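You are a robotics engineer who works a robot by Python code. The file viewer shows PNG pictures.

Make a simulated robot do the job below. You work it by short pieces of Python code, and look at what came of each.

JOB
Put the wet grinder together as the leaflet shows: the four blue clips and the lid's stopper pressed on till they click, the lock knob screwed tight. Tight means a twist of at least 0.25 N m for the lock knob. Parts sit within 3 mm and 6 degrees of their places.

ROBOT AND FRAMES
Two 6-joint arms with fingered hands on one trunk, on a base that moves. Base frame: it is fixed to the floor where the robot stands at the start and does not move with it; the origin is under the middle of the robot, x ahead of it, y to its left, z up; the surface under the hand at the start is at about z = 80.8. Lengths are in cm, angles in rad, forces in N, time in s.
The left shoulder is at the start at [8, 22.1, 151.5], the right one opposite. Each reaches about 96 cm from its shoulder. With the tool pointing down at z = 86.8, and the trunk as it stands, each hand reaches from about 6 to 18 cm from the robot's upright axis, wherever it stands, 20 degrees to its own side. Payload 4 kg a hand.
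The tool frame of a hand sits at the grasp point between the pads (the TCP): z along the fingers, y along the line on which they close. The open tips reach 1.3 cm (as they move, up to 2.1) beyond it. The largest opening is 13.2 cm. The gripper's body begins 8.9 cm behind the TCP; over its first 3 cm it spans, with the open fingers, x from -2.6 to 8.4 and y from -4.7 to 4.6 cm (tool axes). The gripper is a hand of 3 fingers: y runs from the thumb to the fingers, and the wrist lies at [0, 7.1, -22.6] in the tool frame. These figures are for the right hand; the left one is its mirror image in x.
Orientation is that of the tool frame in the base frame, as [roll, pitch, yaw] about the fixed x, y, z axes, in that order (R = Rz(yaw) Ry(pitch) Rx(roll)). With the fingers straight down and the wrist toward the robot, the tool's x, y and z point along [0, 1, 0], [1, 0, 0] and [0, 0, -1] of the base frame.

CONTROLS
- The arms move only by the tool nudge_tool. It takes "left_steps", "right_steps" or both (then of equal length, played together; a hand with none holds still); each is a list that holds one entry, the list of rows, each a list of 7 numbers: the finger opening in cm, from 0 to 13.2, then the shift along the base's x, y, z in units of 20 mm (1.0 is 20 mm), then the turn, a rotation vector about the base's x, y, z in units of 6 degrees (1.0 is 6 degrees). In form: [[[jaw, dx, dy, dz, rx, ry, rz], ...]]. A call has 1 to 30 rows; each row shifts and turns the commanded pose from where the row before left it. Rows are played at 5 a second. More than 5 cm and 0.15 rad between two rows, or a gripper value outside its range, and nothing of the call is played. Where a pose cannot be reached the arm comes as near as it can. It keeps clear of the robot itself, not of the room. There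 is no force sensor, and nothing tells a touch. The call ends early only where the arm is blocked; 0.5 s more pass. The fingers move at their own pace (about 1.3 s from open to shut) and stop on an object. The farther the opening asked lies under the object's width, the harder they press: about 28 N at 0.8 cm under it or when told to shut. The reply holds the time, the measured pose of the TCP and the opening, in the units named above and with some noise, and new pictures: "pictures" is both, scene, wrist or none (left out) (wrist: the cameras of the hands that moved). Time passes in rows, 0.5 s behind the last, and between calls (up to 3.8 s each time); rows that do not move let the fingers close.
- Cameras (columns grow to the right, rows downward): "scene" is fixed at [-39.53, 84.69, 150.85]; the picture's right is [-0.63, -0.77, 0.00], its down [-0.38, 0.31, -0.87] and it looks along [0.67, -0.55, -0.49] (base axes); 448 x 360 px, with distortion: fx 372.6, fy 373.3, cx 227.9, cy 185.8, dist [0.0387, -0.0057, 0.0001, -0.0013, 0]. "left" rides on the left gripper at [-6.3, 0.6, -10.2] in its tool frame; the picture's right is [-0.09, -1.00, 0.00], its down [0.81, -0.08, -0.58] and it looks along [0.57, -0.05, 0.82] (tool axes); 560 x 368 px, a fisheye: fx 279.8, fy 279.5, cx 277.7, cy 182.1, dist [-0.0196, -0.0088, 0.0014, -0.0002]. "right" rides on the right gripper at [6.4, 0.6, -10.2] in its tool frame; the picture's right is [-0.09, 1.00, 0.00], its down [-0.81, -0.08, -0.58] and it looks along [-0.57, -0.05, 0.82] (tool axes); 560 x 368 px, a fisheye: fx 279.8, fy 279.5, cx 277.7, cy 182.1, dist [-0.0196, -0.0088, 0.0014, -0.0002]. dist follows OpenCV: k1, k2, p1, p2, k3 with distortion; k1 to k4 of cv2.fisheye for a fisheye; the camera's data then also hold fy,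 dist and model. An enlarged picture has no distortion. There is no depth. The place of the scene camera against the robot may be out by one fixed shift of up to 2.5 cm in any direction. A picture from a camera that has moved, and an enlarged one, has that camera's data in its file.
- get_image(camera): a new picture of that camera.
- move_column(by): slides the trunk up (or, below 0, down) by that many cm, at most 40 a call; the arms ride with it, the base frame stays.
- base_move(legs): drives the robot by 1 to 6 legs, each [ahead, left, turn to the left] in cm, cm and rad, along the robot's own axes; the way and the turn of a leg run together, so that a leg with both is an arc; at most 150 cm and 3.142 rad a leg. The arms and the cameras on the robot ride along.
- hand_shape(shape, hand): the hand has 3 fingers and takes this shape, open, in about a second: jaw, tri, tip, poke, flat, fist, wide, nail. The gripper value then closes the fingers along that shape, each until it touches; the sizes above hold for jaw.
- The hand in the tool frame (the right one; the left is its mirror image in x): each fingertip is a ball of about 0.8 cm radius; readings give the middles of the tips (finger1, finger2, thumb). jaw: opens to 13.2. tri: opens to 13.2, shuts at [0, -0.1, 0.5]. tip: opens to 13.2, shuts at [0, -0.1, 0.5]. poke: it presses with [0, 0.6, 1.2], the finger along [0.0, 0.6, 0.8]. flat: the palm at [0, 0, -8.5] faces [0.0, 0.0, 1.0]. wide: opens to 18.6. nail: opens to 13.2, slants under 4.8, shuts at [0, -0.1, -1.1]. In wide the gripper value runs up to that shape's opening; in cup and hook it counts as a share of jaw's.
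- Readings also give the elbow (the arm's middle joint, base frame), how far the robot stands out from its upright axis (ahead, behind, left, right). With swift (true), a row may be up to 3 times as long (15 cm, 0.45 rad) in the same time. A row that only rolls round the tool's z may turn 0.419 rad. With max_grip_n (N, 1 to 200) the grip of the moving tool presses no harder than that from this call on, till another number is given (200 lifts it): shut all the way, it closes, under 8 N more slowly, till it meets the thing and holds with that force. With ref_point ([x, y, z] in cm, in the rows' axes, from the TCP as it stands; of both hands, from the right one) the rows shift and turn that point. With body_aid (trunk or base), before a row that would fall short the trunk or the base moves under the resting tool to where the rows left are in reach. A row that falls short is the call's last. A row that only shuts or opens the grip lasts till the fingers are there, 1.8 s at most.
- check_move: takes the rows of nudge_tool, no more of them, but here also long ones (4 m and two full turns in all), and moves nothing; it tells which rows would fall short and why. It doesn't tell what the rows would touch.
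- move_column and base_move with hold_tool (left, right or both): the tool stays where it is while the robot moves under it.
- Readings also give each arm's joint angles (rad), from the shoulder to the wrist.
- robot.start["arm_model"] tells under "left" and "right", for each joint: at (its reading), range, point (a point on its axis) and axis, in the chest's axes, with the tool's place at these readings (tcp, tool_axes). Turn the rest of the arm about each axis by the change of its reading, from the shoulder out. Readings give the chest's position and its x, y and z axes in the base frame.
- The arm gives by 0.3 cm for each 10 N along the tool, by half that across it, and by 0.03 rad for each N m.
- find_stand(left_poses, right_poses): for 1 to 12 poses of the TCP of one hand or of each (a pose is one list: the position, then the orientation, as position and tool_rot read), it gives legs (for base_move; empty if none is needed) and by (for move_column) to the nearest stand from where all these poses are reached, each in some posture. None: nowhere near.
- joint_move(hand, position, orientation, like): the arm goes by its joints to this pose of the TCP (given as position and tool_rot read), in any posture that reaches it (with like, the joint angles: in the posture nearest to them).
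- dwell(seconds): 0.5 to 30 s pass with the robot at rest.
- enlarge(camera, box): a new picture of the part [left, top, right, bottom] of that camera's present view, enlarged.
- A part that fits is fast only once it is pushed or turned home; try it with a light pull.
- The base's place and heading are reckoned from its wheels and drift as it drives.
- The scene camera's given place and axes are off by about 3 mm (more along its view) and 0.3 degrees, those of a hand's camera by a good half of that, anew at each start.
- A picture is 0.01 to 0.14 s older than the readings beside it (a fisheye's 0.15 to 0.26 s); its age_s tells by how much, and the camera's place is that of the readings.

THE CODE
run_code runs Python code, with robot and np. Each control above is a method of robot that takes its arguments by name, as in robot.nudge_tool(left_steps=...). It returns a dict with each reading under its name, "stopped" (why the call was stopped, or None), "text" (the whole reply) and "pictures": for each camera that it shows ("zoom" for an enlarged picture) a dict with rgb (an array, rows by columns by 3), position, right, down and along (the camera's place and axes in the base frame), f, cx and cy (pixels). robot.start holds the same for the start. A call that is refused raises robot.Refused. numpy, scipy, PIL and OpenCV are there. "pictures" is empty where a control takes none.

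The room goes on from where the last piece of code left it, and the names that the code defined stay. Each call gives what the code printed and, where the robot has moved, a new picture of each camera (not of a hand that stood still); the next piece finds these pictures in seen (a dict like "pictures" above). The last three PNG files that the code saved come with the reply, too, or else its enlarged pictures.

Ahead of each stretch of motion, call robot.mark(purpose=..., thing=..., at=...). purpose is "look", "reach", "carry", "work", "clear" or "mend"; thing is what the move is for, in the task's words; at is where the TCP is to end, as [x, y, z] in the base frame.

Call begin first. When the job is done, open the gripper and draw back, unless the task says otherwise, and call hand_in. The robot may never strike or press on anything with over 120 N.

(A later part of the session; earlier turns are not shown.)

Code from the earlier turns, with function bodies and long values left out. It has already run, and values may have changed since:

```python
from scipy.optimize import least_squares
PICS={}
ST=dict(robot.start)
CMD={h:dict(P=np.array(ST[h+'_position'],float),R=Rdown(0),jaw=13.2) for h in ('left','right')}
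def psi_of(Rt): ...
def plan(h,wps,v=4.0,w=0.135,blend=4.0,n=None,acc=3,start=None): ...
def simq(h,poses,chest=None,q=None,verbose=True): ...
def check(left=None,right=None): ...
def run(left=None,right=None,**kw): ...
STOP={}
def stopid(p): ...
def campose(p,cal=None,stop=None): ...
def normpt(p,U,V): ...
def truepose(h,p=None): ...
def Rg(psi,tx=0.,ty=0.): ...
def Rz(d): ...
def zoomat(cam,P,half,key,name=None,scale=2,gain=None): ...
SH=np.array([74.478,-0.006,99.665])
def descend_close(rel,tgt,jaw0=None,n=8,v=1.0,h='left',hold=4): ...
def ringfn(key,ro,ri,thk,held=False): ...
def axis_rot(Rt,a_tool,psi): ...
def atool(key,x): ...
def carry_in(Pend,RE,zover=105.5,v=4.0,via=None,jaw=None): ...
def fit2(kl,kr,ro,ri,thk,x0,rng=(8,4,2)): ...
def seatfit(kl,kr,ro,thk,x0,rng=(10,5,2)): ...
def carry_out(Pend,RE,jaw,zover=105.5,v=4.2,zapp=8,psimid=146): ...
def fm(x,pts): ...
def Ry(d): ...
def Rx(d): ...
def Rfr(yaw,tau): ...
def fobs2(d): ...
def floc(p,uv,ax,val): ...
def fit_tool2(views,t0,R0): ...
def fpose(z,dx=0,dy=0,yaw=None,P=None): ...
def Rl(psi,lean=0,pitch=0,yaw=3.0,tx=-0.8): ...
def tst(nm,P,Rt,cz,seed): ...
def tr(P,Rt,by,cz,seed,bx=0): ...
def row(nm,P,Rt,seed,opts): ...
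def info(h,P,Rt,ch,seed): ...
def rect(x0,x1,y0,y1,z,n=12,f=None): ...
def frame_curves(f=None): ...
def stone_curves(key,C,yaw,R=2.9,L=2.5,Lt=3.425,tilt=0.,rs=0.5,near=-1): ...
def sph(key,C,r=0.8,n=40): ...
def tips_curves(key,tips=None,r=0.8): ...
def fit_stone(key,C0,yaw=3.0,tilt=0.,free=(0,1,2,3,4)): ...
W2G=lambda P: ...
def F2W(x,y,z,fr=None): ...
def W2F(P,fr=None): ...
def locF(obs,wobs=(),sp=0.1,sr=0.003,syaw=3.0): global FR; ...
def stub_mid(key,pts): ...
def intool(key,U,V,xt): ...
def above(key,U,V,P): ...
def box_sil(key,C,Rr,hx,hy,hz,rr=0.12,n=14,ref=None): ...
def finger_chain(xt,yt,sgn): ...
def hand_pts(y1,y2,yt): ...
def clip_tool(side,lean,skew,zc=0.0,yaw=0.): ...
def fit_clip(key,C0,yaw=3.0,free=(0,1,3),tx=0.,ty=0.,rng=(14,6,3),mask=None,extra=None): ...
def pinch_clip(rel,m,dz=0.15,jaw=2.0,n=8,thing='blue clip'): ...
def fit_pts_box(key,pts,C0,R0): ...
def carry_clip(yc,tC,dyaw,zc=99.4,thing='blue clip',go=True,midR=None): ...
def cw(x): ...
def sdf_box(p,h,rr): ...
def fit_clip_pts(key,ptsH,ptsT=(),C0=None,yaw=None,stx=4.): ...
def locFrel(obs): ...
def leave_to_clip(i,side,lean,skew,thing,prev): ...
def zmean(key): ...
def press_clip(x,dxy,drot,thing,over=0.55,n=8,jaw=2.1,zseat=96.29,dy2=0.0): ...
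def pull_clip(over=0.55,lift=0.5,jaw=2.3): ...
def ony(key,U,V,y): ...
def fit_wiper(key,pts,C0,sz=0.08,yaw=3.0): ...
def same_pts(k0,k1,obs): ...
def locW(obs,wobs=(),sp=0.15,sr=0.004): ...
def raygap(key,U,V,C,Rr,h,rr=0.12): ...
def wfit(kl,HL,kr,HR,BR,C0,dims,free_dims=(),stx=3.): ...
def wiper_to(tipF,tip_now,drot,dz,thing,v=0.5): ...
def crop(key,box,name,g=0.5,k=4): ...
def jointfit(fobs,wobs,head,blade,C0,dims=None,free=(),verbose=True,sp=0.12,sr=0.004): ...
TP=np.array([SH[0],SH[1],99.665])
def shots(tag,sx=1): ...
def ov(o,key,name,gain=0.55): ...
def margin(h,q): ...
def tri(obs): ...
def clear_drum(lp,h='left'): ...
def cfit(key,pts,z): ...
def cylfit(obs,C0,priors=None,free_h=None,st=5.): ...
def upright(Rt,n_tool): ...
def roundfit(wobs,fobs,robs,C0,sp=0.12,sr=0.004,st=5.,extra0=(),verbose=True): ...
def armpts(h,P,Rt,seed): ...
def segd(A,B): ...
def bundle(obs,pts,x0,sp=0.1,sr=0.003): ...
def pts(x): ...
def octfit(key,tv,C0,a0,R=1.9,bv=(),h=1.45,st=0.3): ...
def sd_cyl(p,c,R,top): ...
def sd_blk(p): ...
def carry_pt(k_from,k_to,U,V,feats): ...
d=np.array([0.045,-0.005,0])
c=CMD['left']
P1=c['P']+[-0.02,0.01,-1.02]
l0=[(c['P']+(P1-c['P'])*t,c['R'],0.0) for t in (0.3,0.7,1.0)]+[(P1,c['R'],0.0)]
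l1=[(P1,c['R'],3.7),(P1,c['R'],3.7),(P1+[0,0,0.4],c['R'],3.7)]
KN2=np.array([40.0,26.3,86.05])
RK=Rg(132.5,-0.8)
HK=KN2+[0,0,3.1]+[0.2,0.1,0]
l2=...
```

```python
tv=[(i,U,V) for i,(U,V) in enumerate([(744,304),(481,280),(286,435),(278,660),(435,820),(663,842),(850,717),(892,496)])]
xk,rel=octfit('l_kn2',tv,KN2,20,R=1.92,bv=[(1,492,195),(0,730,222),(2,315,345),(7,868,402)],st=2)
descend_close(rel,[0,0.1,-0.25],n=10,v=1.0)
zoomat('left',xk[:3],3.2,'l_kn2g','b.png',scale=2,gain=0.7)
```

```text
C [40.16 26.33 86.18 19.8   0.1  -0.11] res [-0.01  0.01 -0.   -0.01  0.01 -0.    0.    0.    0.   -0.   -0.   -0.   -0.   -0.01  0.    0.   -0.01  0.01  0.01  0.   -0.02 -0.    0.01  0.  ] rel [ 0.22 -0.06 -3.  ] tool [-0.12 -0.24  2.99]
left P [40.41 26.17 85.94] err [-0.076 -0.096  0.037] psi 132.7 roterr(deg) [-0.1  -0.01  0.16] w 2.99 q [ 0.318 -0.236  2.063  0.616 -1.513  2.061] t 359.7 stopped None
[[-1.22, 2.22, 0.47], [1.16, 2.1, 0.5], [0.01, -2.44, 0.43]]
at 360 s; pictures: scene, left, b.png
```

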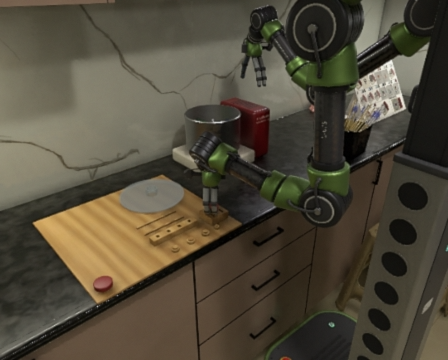

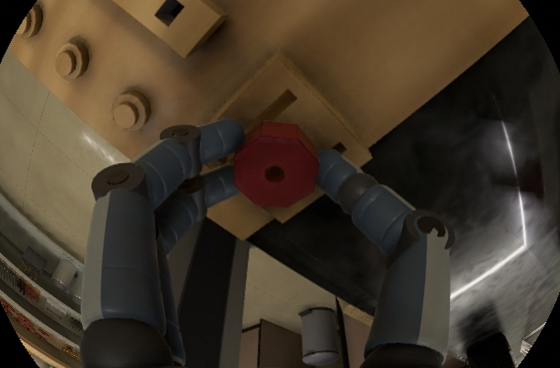

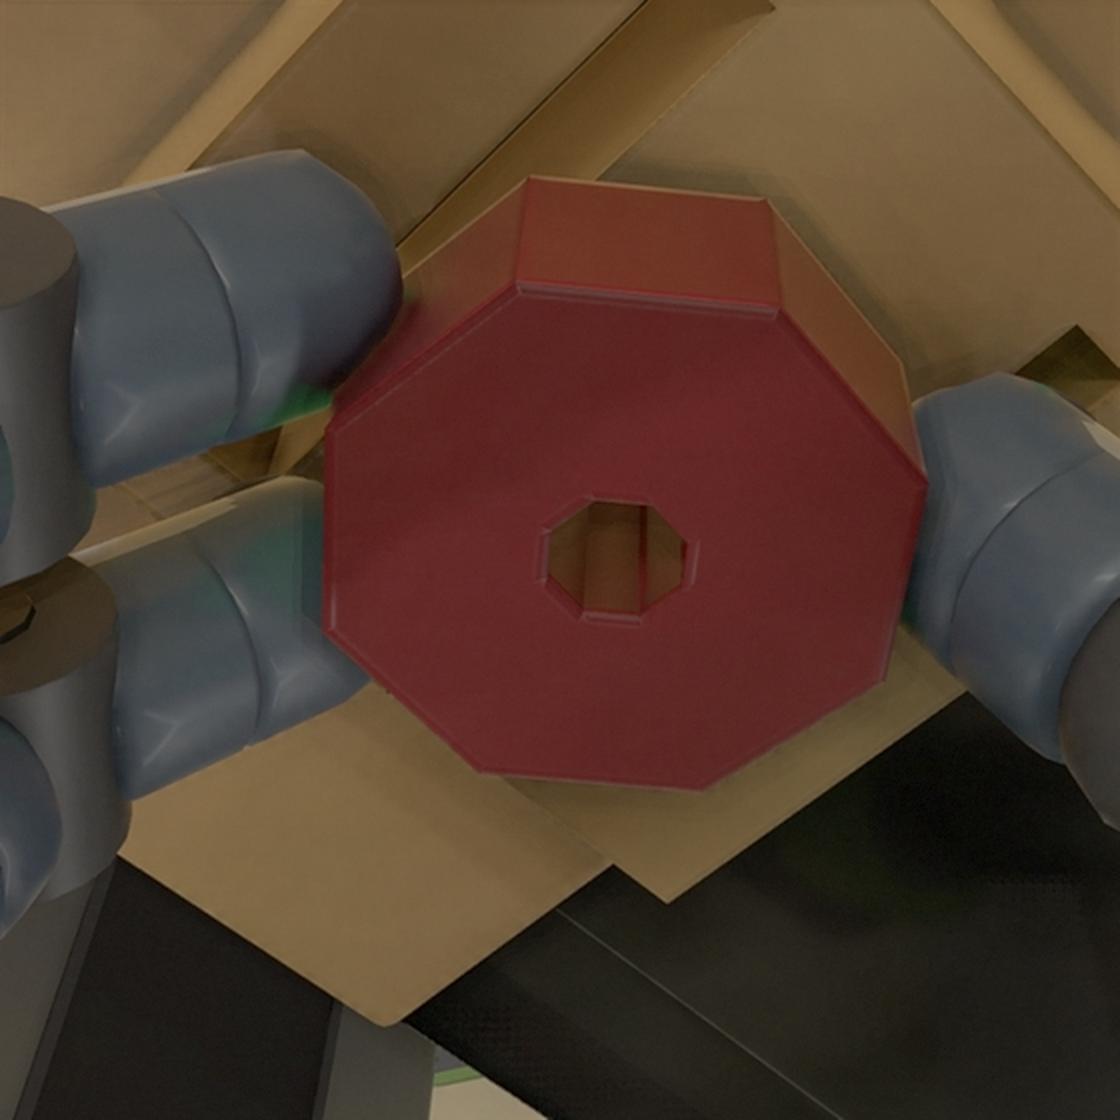

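```python
tv=[(i,U,V) for i,(U,V) in enumerate([(781,307),(516,281),(325,430),(323,631),(479,772),(704,790),(886,680),(928,484)])]
xk,rel=octfit('l_kn2g',tv,xk[:3],20,R=1.92,bv=[(1,528,177),(0,767,198),(7,903,363)],st=3)
P0,R0=truepose('left',PICS['l_kn2g']); tK=R0.T@rel; nK=R0.T@(Rx(xk[4])@Ry(xk[5])@np.array([0,0,1.])); print(tK,nK)
c=CMD['left']; RE=upright(Rz(151-psi_of(c['R']))@c['R'],nK)
Pend=np.array([SH[0],SH[1],102.3])-RE@tK+[0.1,0.12,0]
lp=[(c['P']+[0,0,z],c['R'],0.0) for z in (0.5,1.5)]
lp+=plan('left',[(c['P']+[0.5,-0.3,4.0],None,None),([49,21.5,98],Rz(6)@c['R'],None),([59,15,106.5],Rz(-5)@RE,None),([Pend[0]-1.0,Pend[1]+1.0,106.5],RE,None),(Pend+[0,0,2.0],None,None)],v=3.8,blend=3,start=dict(P=lp[-1][0],R=c['R'],jaw=0.0))
lp+=[(Pend+[0,0,z],RE,0.0) for z in (1.1,0.5,0.15,0)]
simq('left',lp); print(np.array([q[0] for q in lp]).round(1)); print(clear_drum([(P,R,3) for P,R,j in lp])); check(left=lp)
```

```text
C [40.44 26.18 86.23 19.66  0.81 -0.21] res [-0.    0.   -0.    0.01 -0.   -0.01 -0.    0.01  0.01  0.   -0.01 -0.   -0.   -0.01  0.01 -0.01  0.   -0.    0.    0.01  0.    0.  ] rel [ 0.02 -0.08  0.41] tool [ 0.04 -0.07 -0.41]
[ 0.035 -0.066 -0.408] [ 0.014  0.004 -1.   ]
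left rows 22 max ik err 0.00 at 15 
 min [-0.288 -0.221  1.076  0.16  -1.707  2.061] 
 max [ 0.324  0.814  2.143  0.618 -1.201  2.934] 
 end [-0.288  0.799  1.076  0.163 -1.201  2.924]
[[ 40.5  26.3  86.4]
 [ 40.5  26.3  87.4]
 [ 40.7  26.1  88.6]
 [ 41.8  25.5  90.7]
 [ 44.2  24.2  93.2]
 [ 46.7  22.8  95.6]
 [ 49.1  21.4  98.1]
 [ 51.7  19.8 100.3]
 [ 54.2  18.1 102.5]
 [ 56.8  16.4 104.6]
 [ 59.4  14.5 106.2]
 [ 62.1  12.  106.5]
 [ 64.8   9.5 106.5]
 [ 67.5   6.9 106.5]
 [ 70.3   4.3 106.5]
 [ 72.9   1.7 106.4]
 [ 74.1   0.6 105. ]
 [ 74.5   0.2 103.9]
 [ 74.5   0.2 103. ]
 [ 74.5   0.2 102.4]
 [ 74.5   0.2 102. ]
 [ 74.5   0.2 101.9]]
[9.  9.  9.  9.  9.  9.  9.  9.  9.  9.  7.2 4.7 3.2 3.3 3.8 6.  6.2 6.1 5.8 5.6 5.5 5.5]
every row is in reach
left fingertips at the last pose, as now bent (base frame): [[73.0, 2.1, 101.3], [71.9, 0.0, 101.4], [76.5, -1.1, 101.4]]
at 360 s; pictures: scene
```

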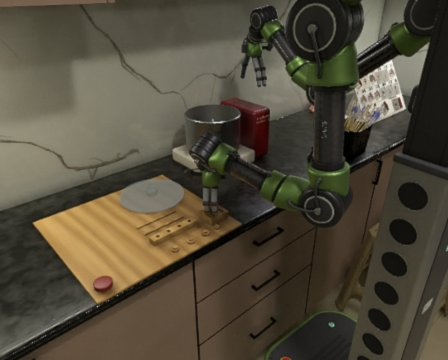

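```python
robot.mark(purpose='carry',thing='lock knob',at=[74.55,0.15,100.3])
run(left=lp); print(ST['left_fingertips'])
zoomat('right',[SH[0],SH[1],99.8],3.6,'r_hK','a.png',scale=2,gain=0.55)
zoomat('left',[SH[0],SH[1],100],3.6,'l_hK','b.png',scale=2,gain=0.55)
```

```text
left P [ 74.32  -0.06 101.83] err [-0.213 -0.232 -0.061] psi 151.0 roterr(deg) [-0.31 -0.07  0.  ] w 2.97 q [-0.297  0.782  1.126  0.155 -1.223  2.936] t 365.3 stopped None
[[-1.22, 2.22, 0.47], [1.16, 2.1, 0.5], [0.01, -2.44, 0.43]]
at 365 s; pictures: scene, left, a.png, b.png
```

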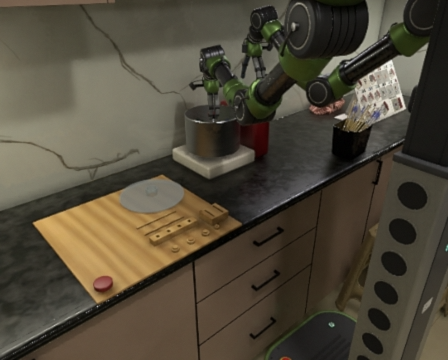

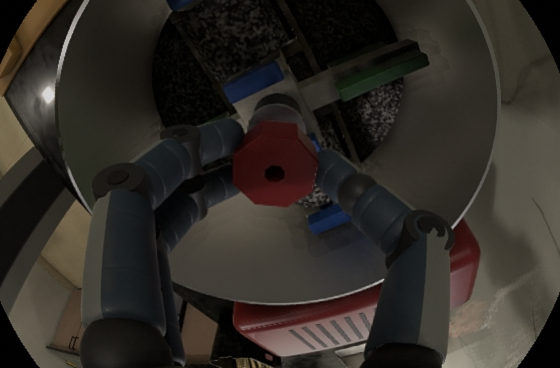

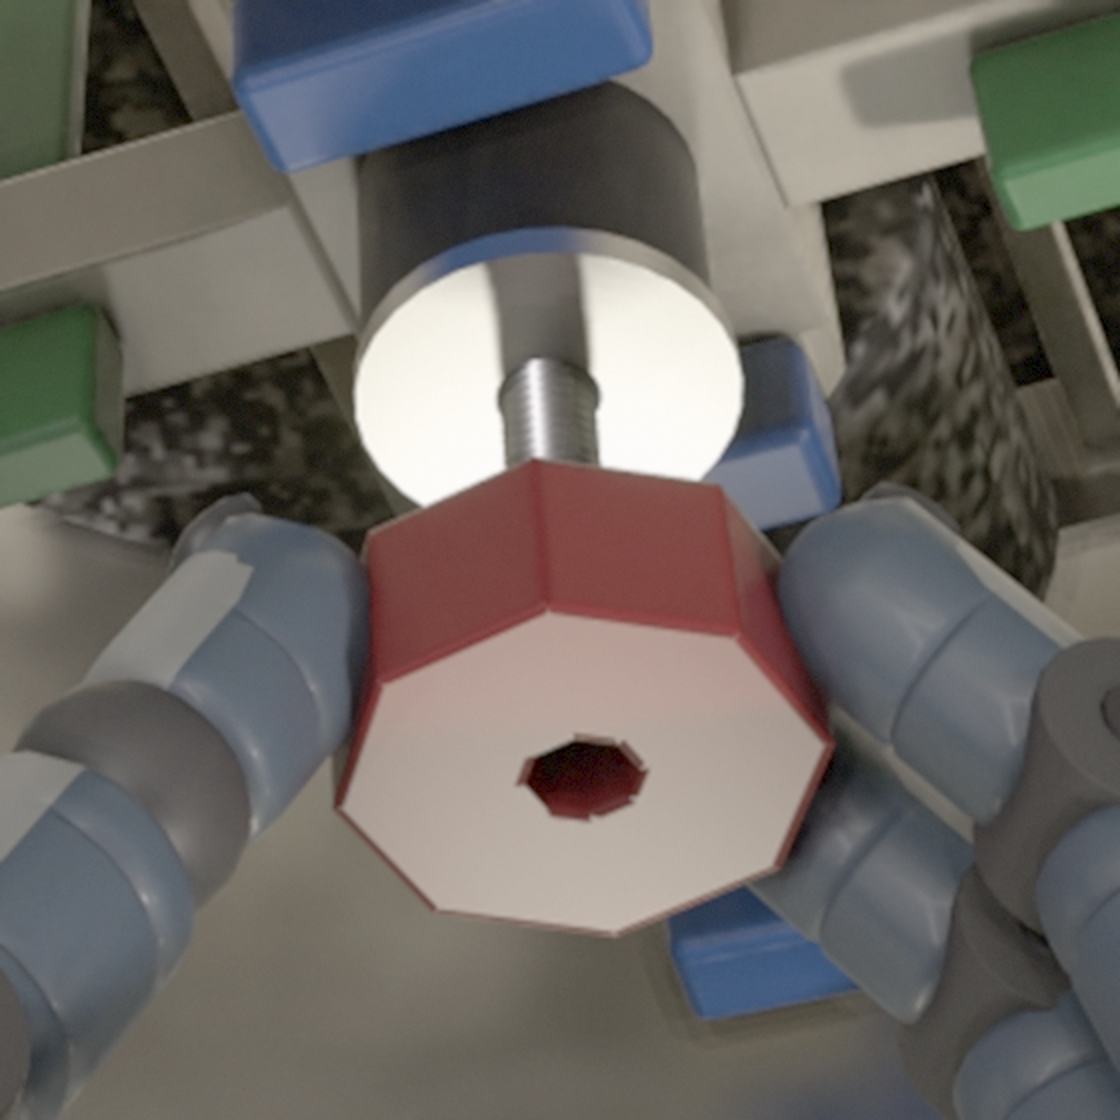

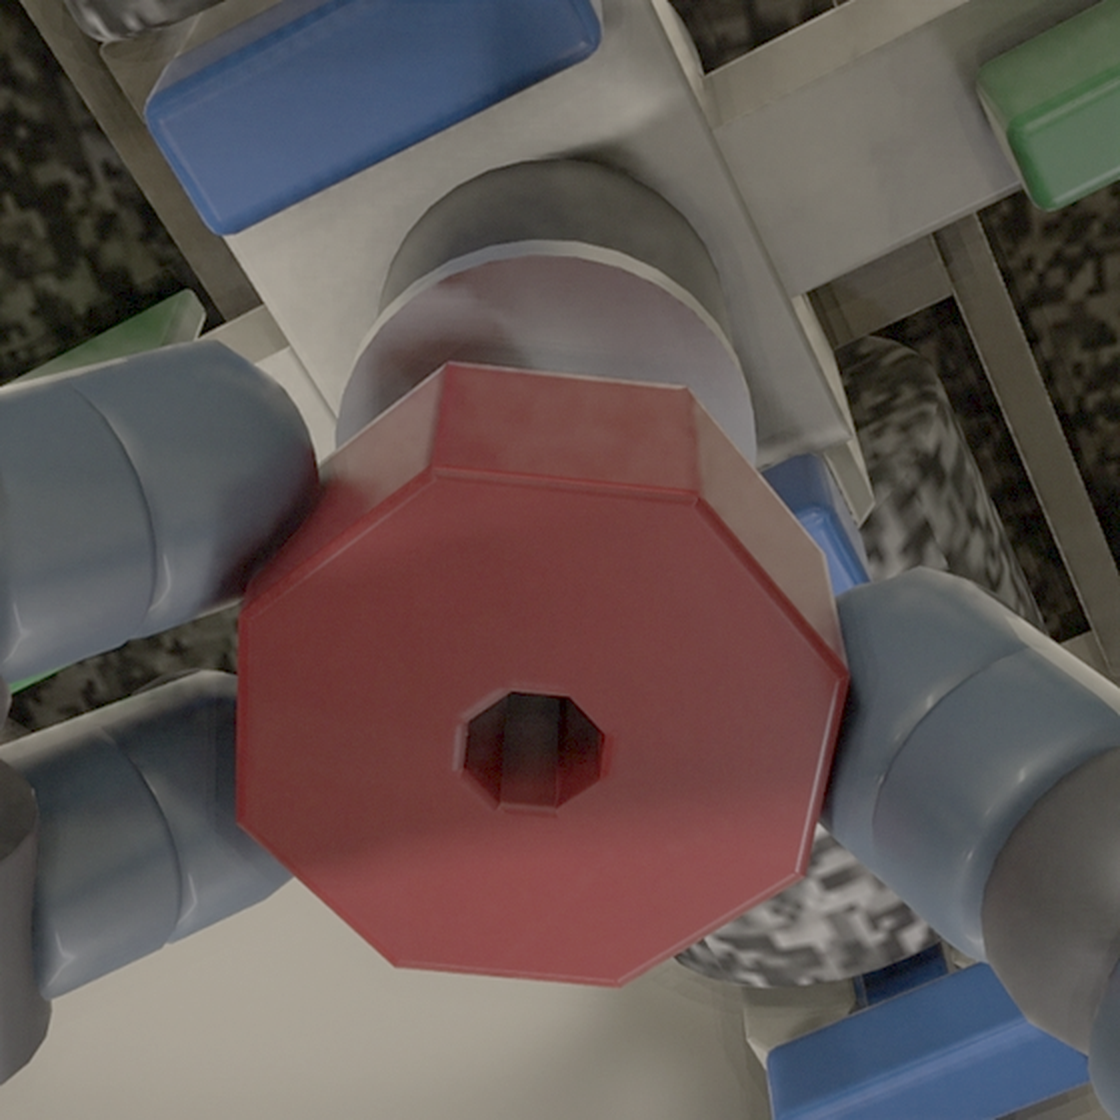

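```python
def knobfit(wobs,fobs,wash,verts,C0,a0,dims=(1.92,1.45),free=False,wprior=None,sp=0.12,sr=0.004,verbose=True):
    cams=['left','right']
    def cam(k,x):
        p=PICS[k]; i=cams.index(p['cam']); return p,campose(p,None,x[6*i:6*i+6])
    wp=np.array([SH[0],SH[1],98.1]) if wprior is None else wprior
    def f(x):
        o0=SH*[1,1,0]+[x[12],x[13],95.55+x[14]]; Rf=Rz(x[15]); r=[]
        R_,h=(x[25],x[26]) if free else dims
        Rk=Rx(x[23])@Ry(x[24]); V_=[]
        for k,i,dep,U,V in verts:
            a=np.radians(x[22]+45*i); V_.append((k,x[19:22]+Rk@np.array([R_*np.cos(a),R_*np.sin(a),-h*dep]),U,V))
        for k,P,U,V in [(k,o0+Rf@np.array(g,float),U,V) for k,g,U,V in fobs]+list(wobs)+V_:
            p,(o,A)=cam(k,x); c=A@(np.array(P)-o); r+=list((c[:2]/c[2]-normpt(p,U,V))*c[2]/0.015)
        for k,U,V,dep in wash:
            p,(o,A)=cam(k,x); d=A.T@np.r_[normpt(p,U,V),1]; c=x[16:19]-[0,0,dep]; t=(c[2]-o[2])/d[2]; r.append((np.linalg.norm(o+t*d-c)-1.615)/0.012)
        return np.r_[r,x[:6]/[sp,sp,sp,sr,sr,sr],x[6:12]/[sp,sp,sp,sr,sr,sr],(x[12:15]-[-0.05,0.05,0.02])/0.03,(x[15]-4)/1,(x[16:19]-wp)/0.025,x[23:25]/5]
    x0=np.r_[np.zeros(15),4,wp,C0,a0,0,0,dims if free else []]
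    s=least_squares(f,x0,x_scale='jac'); x=s.x; sd=np.sqrt(np.diag(np.linalg.pinv(s.jac.T@s.jac))); m=2*(len(fobs)+len(wobs)); m2=m+2*len(verts)
    if verbose:
        print('res pts',(s.fun[:m]*0.015).round(2)); print('res verts',(s.fun[m:m2]*0.015).round(2)); print('res wash',(s.fun[m2:m2+len(wash)]*0.012).round(2))
        print('cams',x[:3].round(2),np.degrees(x[3:6]).round(2),x[6:9].round(2),np.degrees(x[9:12]).round(2),'frame',x[12:16].round(2),'washer',(x[16:19]-SH*[1,1,0]).round(3))
    n=Rx(x[23])@Ry(x[24])@np.array([0,0,1.])
    print('top',(x[19:22]-SH*[1,1,0]).round(3),'angle,tx,ty',x[22:25].round(2),'bottom',(x[19:22]-2.05*n-SH*[1,1,0]).round(3),x[25:].round(3),'sd',sd[19:].round(3))
    for k in set(o[0] for o in verts):
        i=cams.index(PICS[k]['cam']); STOP[stopid(PICS[k])]=x[6*i:6*i+6]
    return x
tpK=carry_pt('r_W5','r_hK',558,618,[(788,286,787,206),(736,156,735,74),(353,477,354,396),(744,466,744,386),(550,333,550,252)]); print(tpK)
k='r_hK'; wash=[(k,U,V,0) for U,V in [(354,396),(550,252),(744,386),(420,291),(690,293),(400,485),(710,470)]]
k='l_hK'; wash+=[(k,U,V,0) for U,V in [(337,425),(380,330),(460,273),(550,255),(640,277),(715,335),(752,420)]]+[(k,U,V,0.285) for U,V in [(470,253),(550,240),(630,255)]]
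verts=[('l_hK',i,0,U,V) for i,(U,V) in enumerate([(699,493),(432,466),(238,618),(236,821),(395,965),(621,987),(806,873),(850,676)])]+[('l_hK',1,1,446,362),('l_hK',0,1,688,386),('l_hK',7,1,823,549)]
# vertex angles: index 0 is at about 38 deg
verts+=[('r_hK',i,0,U,V) for i,(U,V) in zip((0,1,2,3,4,5,6,7),[(433,911),(616,937),(783,867),(835,744),(739,631),(549,606),(378,681),(334,806)])]+[('r_hK',5,1,536,459),('r_hK',4,1,722,485),('r_hK',6,1,369,532)]
fo=[('r_hK',(-2.03,0.8,0),787,206),('r_hK',(-2.03,-0.8,0),735,74),('l_hK',(2.03,0.8,0),712,128),('l_hK',(2.03,-0.8,0),790,299)]
xK=knobfit([('r_hK',TP,*tpK)],fo,wash,verts,[74.4,0,102.2],38,free=True)
```

```text
spread [0.2 1.1]
[558.479 536.368]
res pts [ 0.01 -0.   -0.01  0.    0.    0.02  0.   -0.02  0.   -0.01]
res verts [-0.01  0.   -0.01  0.01  0.   -0.02  0.    0.01  0.    0.01 -0.01 -0.01 -0.01  0.   -0.01 -0.02  0.01 -0.   -0.01 -0.    0.01  0.03  0.01  0.01  0.   -0.01
 -0.02  0.01  0.   -0.    0.01  0.01 -0.01 -0.01 -0.01 -0.01 -0.01  0.02 -0.01 -0.01 -0.   -0.    0.02 -0.  ]
res wash [ 0.02 -0.01  0.    0.   -0.01 -0.02  0.   -0.01 -0.01 -0.01  0.   -0.01 -0.01 -0.02  0.01  0.01  0.02]
cams [ 0.   -0.05 -0.09] [-0.29 -0.3  -0.04] [ 0.02 -0.2   0.05] [ 0.11  0.01 -0.04] frame [-0.05  0.07  0.    3.77] washer [-0.013 -0.02  98.095]
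top [ -0.036   0.071 102.129] angle,tx,ty [38.04 -1.32 -0.31] bottom [ -0.024   0.024 100.08 ] [1.916 1.487] sd [0.015 0.02  0.021 0.182 0.262 0.249 0.006 0.013]
at 365 s; pictures: none, as the robot has not moved
```

```python
c=CMD['left']; Rn=Rx(1.2)@c['R']; d=np.array([0.02,-0.085,0])
run(left=[(c['P']+d+[0,0,z],Rn,0.0) for z in (-0.15,-0.35,-0.55,-0.75,-1.0)])
zoomat('right',[SH[0],SH[1],99.8],3.6,'r_hK2','a.png',scale=2,gain=0.55)
zoomat('left',[SH[0],SH[1],100],3.6,'l_hK2','b.png',scale=2,gain=0.55)
```

```text
left P [ 74.33   0.01 100.9 ] err [-0.223 -0.077  0.009] psi 151.0 roterr(deg) [ 0.04  0.12 -0.  ] w 2.96 q [-0.305  0.784  1.098  0.131 -1.208  2.936] t 366.6 stopped None
at 367 s; pictures: scene, left, a.png, b.png
```

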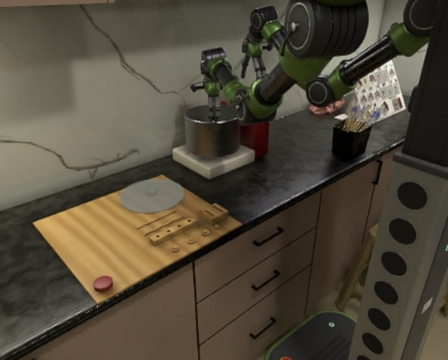

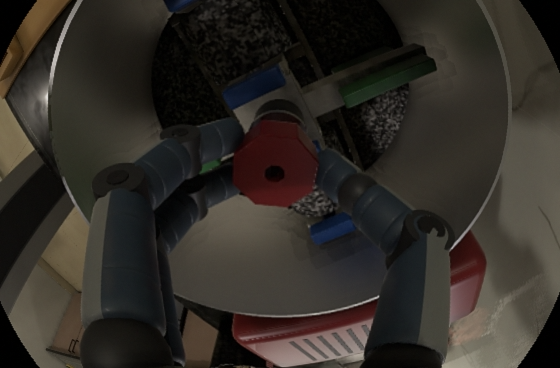

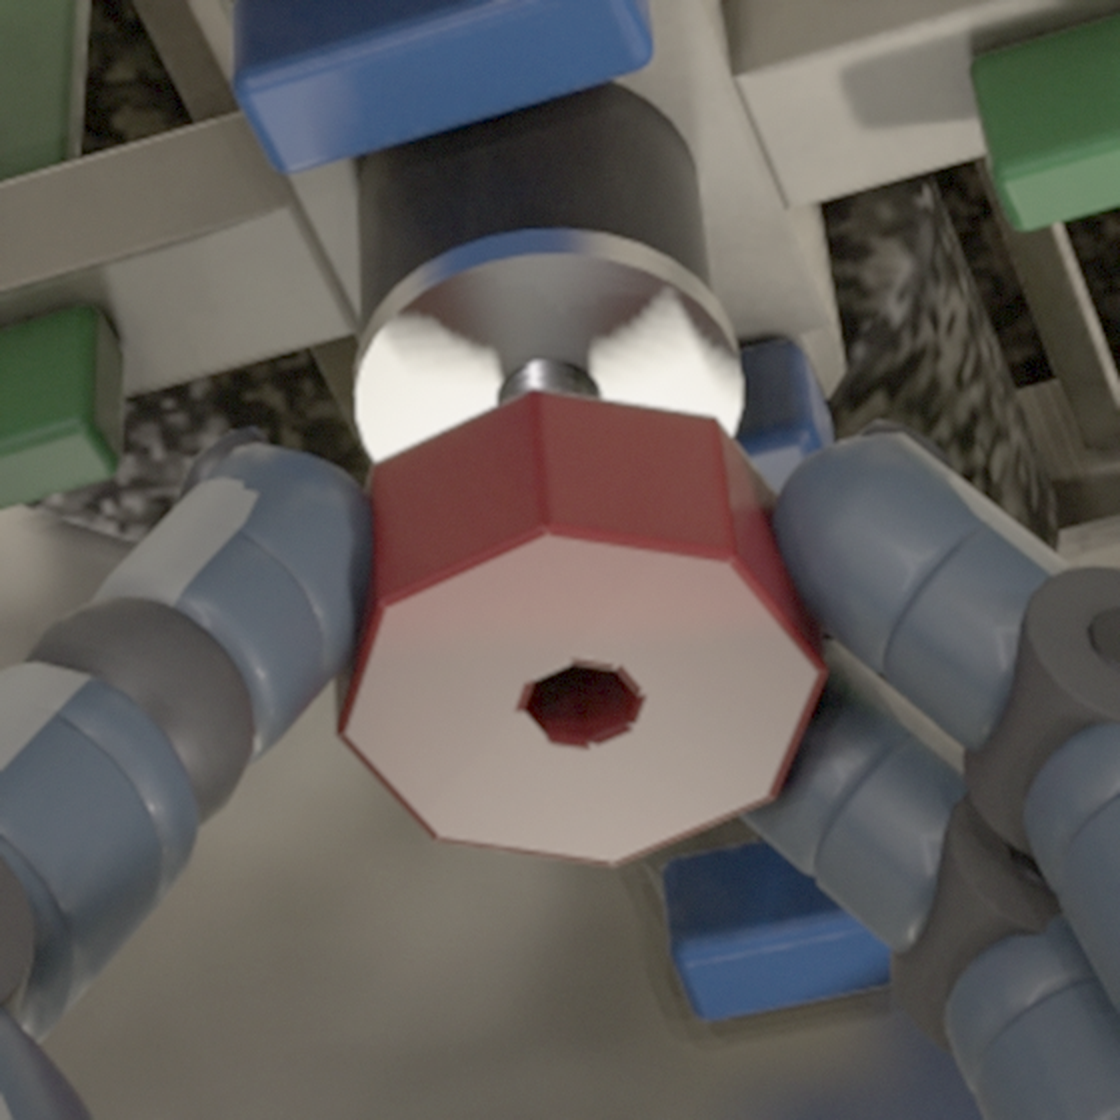

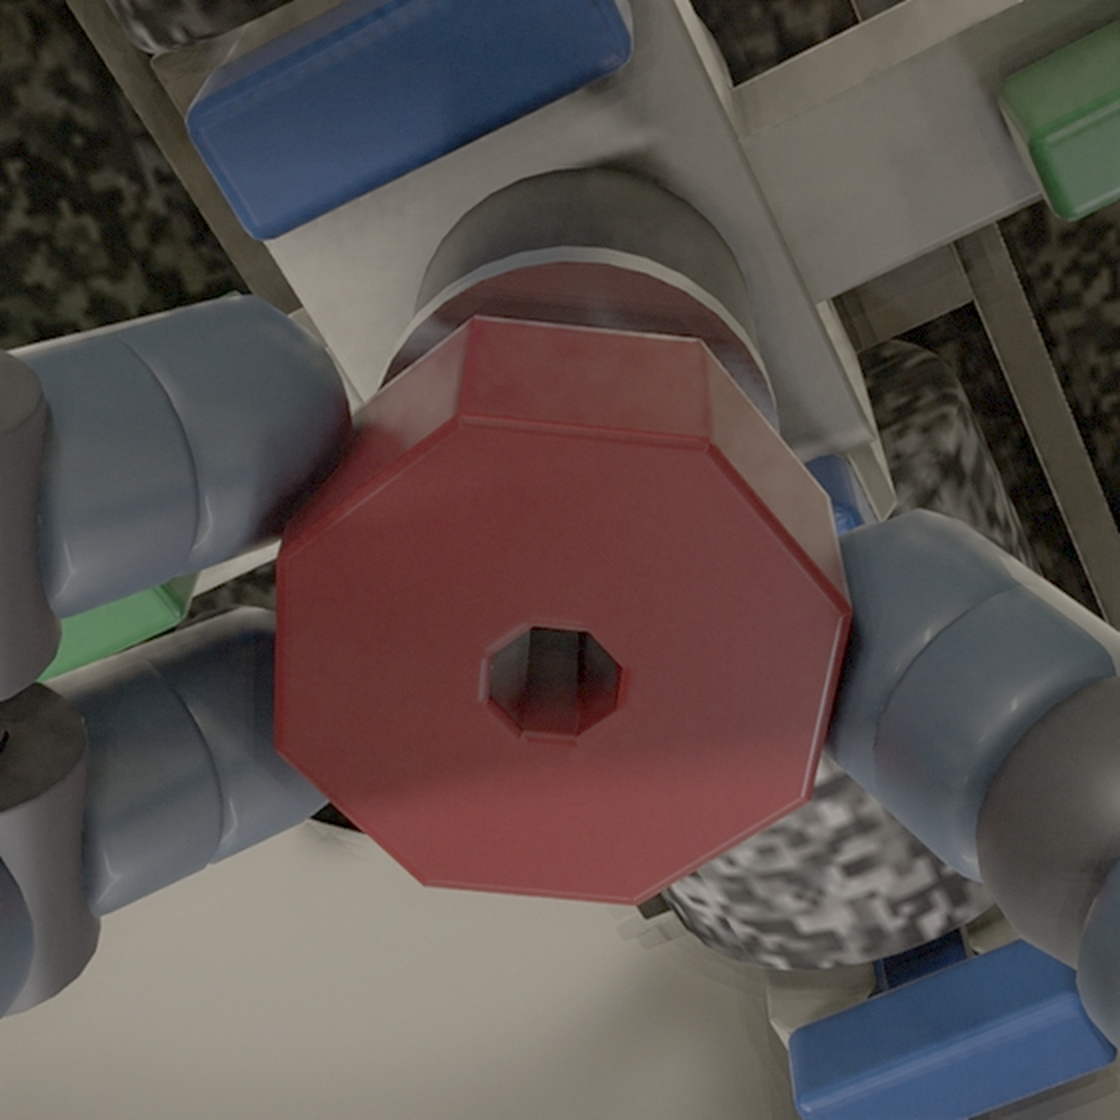

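```python
c=CMD['left']
run(left=[(c['P']+[0,0,z],c['R'],0.0) for z in (-0.2,-0.45,-0.7,-0.9)])
zoomat('right',[SH[0],SH[1],99.8],3.6,'r_hK3','a.png',scale=2,gain=0.55)
zoomat('left',[SH[0],SH[1],100],3.6,'l_hK3','b.png',scale=2,gain=0.55); print(ST['left_fingertips'])
```

```text
left P [ 74.37  -0.15 100.25] err [-0.183 -0.237  0.259] psi 151.0 roterr(deg) [ 0.01  0.07 -0.  ] w 2.96 q [-0.305  0.784  1.073  0.133 -1.187  2.932] t 367.7 stopped None
[[-1.22, 2.22, 0.47], [1.16, 2.1, 0.5], [0.0, -2.34, 0.25]]
at 368 s; pictures: scene, left, a.png, b.png
```

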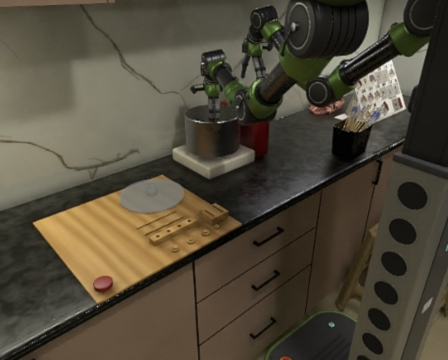

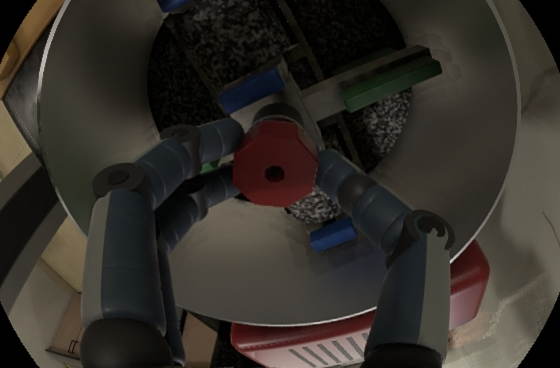

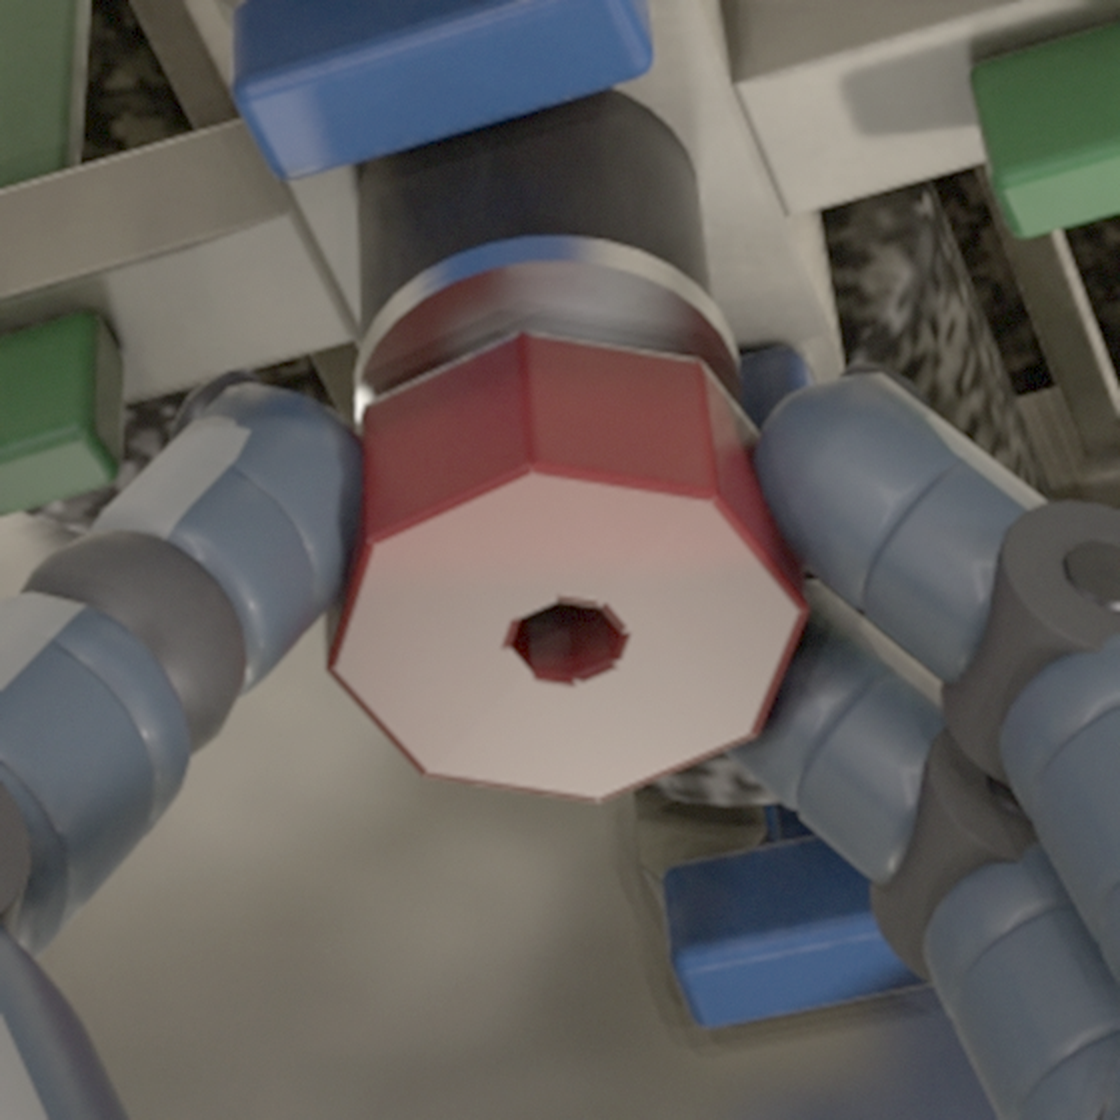

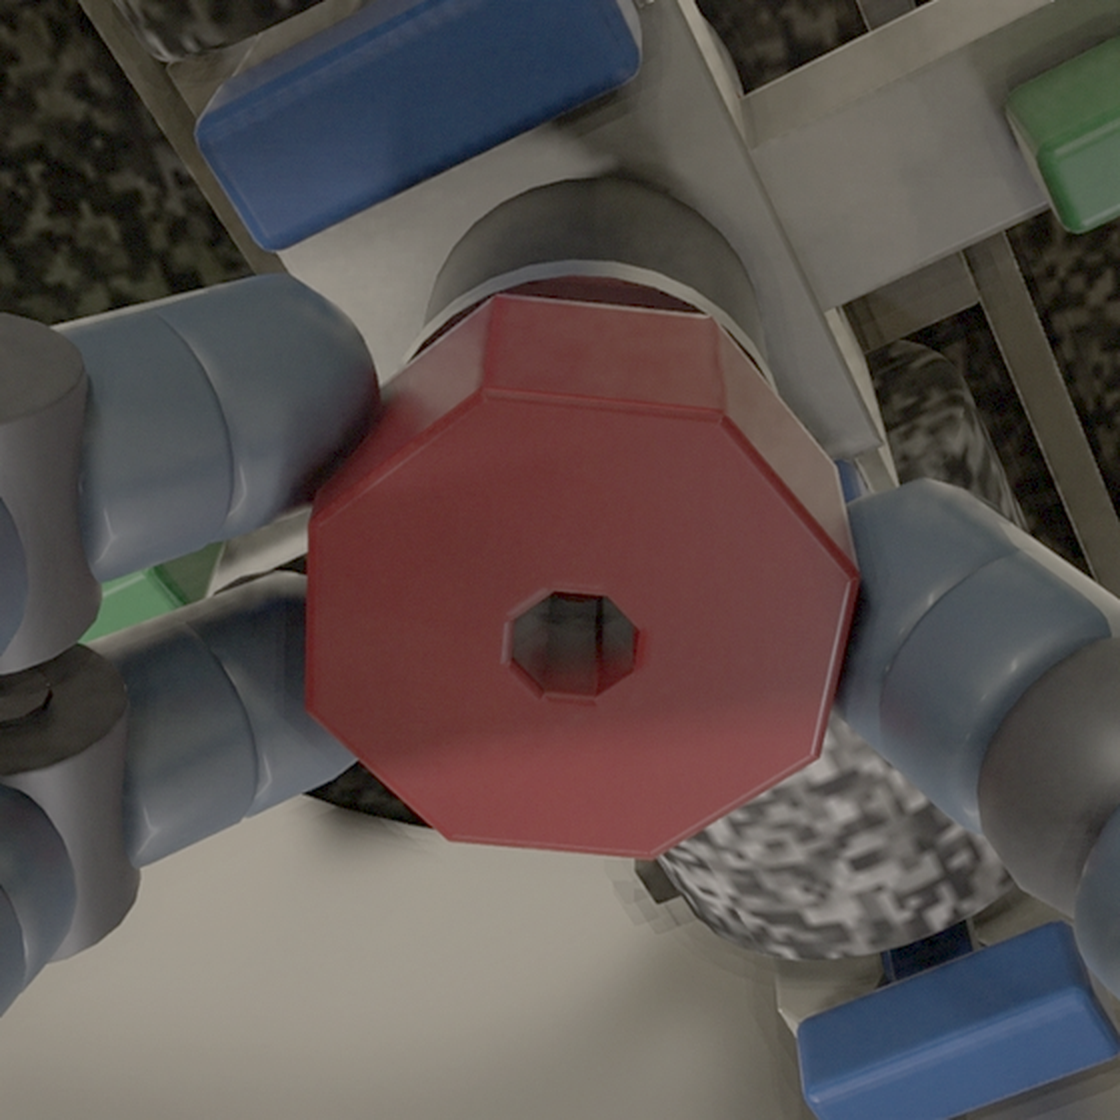

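```python
tpK3=carry_pt('r_hK','r_hK3',*tpK,[(787,206,787,213),(735,74,735,81),(354,396,354,403)])
k='r_hK3'; wash=[(k,U,V,0) for U,V in [(550,260),(420,298),(690,300)]]+[(k,550,235,0.285)]
k='l_hK3'; wash+=[(k,U,V,0) for U,V in [(590,276),(660,290)]]+[(k,U,V,0.285) for U,V in [(430,323),(500,275),(590,260),(680,284),(745,340)]]
verts=[('l_hK3',i,0,U,V) for i,(U,V) in enumerate([(724,413),(483,389),(309,521),(305,710),(446,840),(655,858),(821,755),(861,578)])]+[('l_hK3',1,1,495,294),('l_hK3',0,1,714,316),('l_hK3',7,1,837,462)]
verts+=[('r_hK3',i,0,U,V) for i,(U,V) in enumerate([(423,774),(599,801),(760,738),(809,610),(717,495),(531,466),(368,539),(326,668)])]+[('r_hK3',5,1,524,334),('r_hK3',4,1,703,362),('r_hK3',6,1,364,405)]
fo=[('r_hK3',(-2.03,0.8,0),787,213),('r_hK3',(-2.03,-0.8,0),735,81),('l_hK3',(2.03,0.8,0),750,147),('l_hK3',(2.03,-0.8,0),825,311)]
xK=knobfit([('r_hK3',TP,*tpK3)],fo,wash,verts,[74.4,0,100.6],38,dims=(1.916,1.487),wprior=xK[16:19])
c=CMD['left']; AX=c['P']+c['R']@tK; print('axis cmd',AX)
def twist(P,Rt,ax,deg,n,dz=0,jaw=0.0,acc=2):
    k=np.arange(n); vv=np.minimum(1,np.minimum((k+1)/acc,(n-k)/acc)); tt=np.cumsum(vv)/vv.sum()
    return [(ax+Rz(deg*t)@(P-ax)+[0,0,dz*t],Rz(deg*t)@Rt,jaw) for t in tt]
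lp=twist(c['P'],c['R'],AX,-84,12); simq('left',lp); check(left=lp)
```

```text
spread [1.  0.6]
res pts [ 0.01  0.   -0.01  0.01  0.    0.02 -0.   -0.01  0.   -0.01]
res verts [ 0.   -0.01 -0.   -0.01 -0.01  0.01 -0.    0.    0.02  0.01 -0.02  0.   -0.01  0.01 -0.   -0.02  0.01 -0.01 -0.01 -0.01 -0.01  0.03 -0.    0.02 -0.    0.02
 -0.02 -0.01  0.01  0.    0.    0.   -0.   -0.01 -0.01 -0.   -0.01  0.01 -0.01 -0.02 -0.   -0.    0.01 -0.  ]
res wash [-0.01  0.01 -0.01  0.01 -0.   -0.   -0.01  0.01  0.01  0.   -0.03]
cams [-0.07  0.13 -0.13] [-0.13 -0.05 -0.05] [ 0.   -0.19  0.03] [ 0.05 -0.04 -0.04] frame [-0.05  0.06 -0.    3.73] washer [-0.027 -0.035 98.104]
top [  0.003   0.037 100.667] angle,tx,ty [37.94  0.08  0.24] bottom [-0.006  0.04  98.617] [] sd [0.013 0.018 0.019 0.186 0.268 0.258]
axis cmd [ 74.598   0.02  100.399]
left rows 12 max ik err 0.84 at 11 
 min [-0.287  0.796  0.211  0.194 -1.539  1.322] 
 max [-0.216  1.21   1.027  0.691 -1.168  2.84 ] 
 end [-0.219  1.21   0.211  0.673 -1.539  1.322]
left hand would fall short: row 11, 12 (row 11: the arm is stretched; short by 0.1 cm and 0.052 rad; the last pose is in reach with the trunk moved by -5.0 cm; with body_aid the robot looks for a place from which the rows are in reach)
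left fingertips at the last pose, as now bent (base frame): [[76.5, 1.5, 99.5], [74.2, 2.3, 99.5], [73.6, -2.3, 99.6]]
at 368 s; pictures: scene
```

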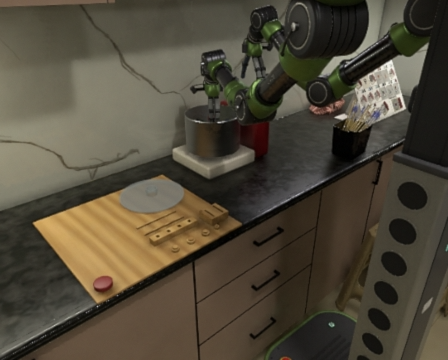

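```python
robot.mark(purpose='work',thing='lock knob',at=c['P'].tolist())
lp=twist(c['P'],c['R'],AX,-67.5,10,dz=0.0)
run(left=lp); print(ST['left_fingertips'])
zoomat('right',[SH[0],SH[1],99.8],3.6,'r_k1','a.png',scale=2,gain=0.55)
zoomat('left',[SH[0],SH[1],100],3.6,'l_k1','b.png',scale=2,gain=0.55)
```

```text
left P [ 74.32  -0.23 100.2 ] err [-0.323 -0.317  0.209] psi 83.5 roterr(deg) [-0.03  0.2  -0.01] w 2.99 q [-0.227  1.04   0.578  0.679 -1.532  1.686] t 370.2 stopped None
[[-1.22, 2.22, 0.47], [1.21, 2.29, 0.46], [-0.05, -2.32, 0.27]]
at 370 s; pictures: scene, left, a.png, b.png
```

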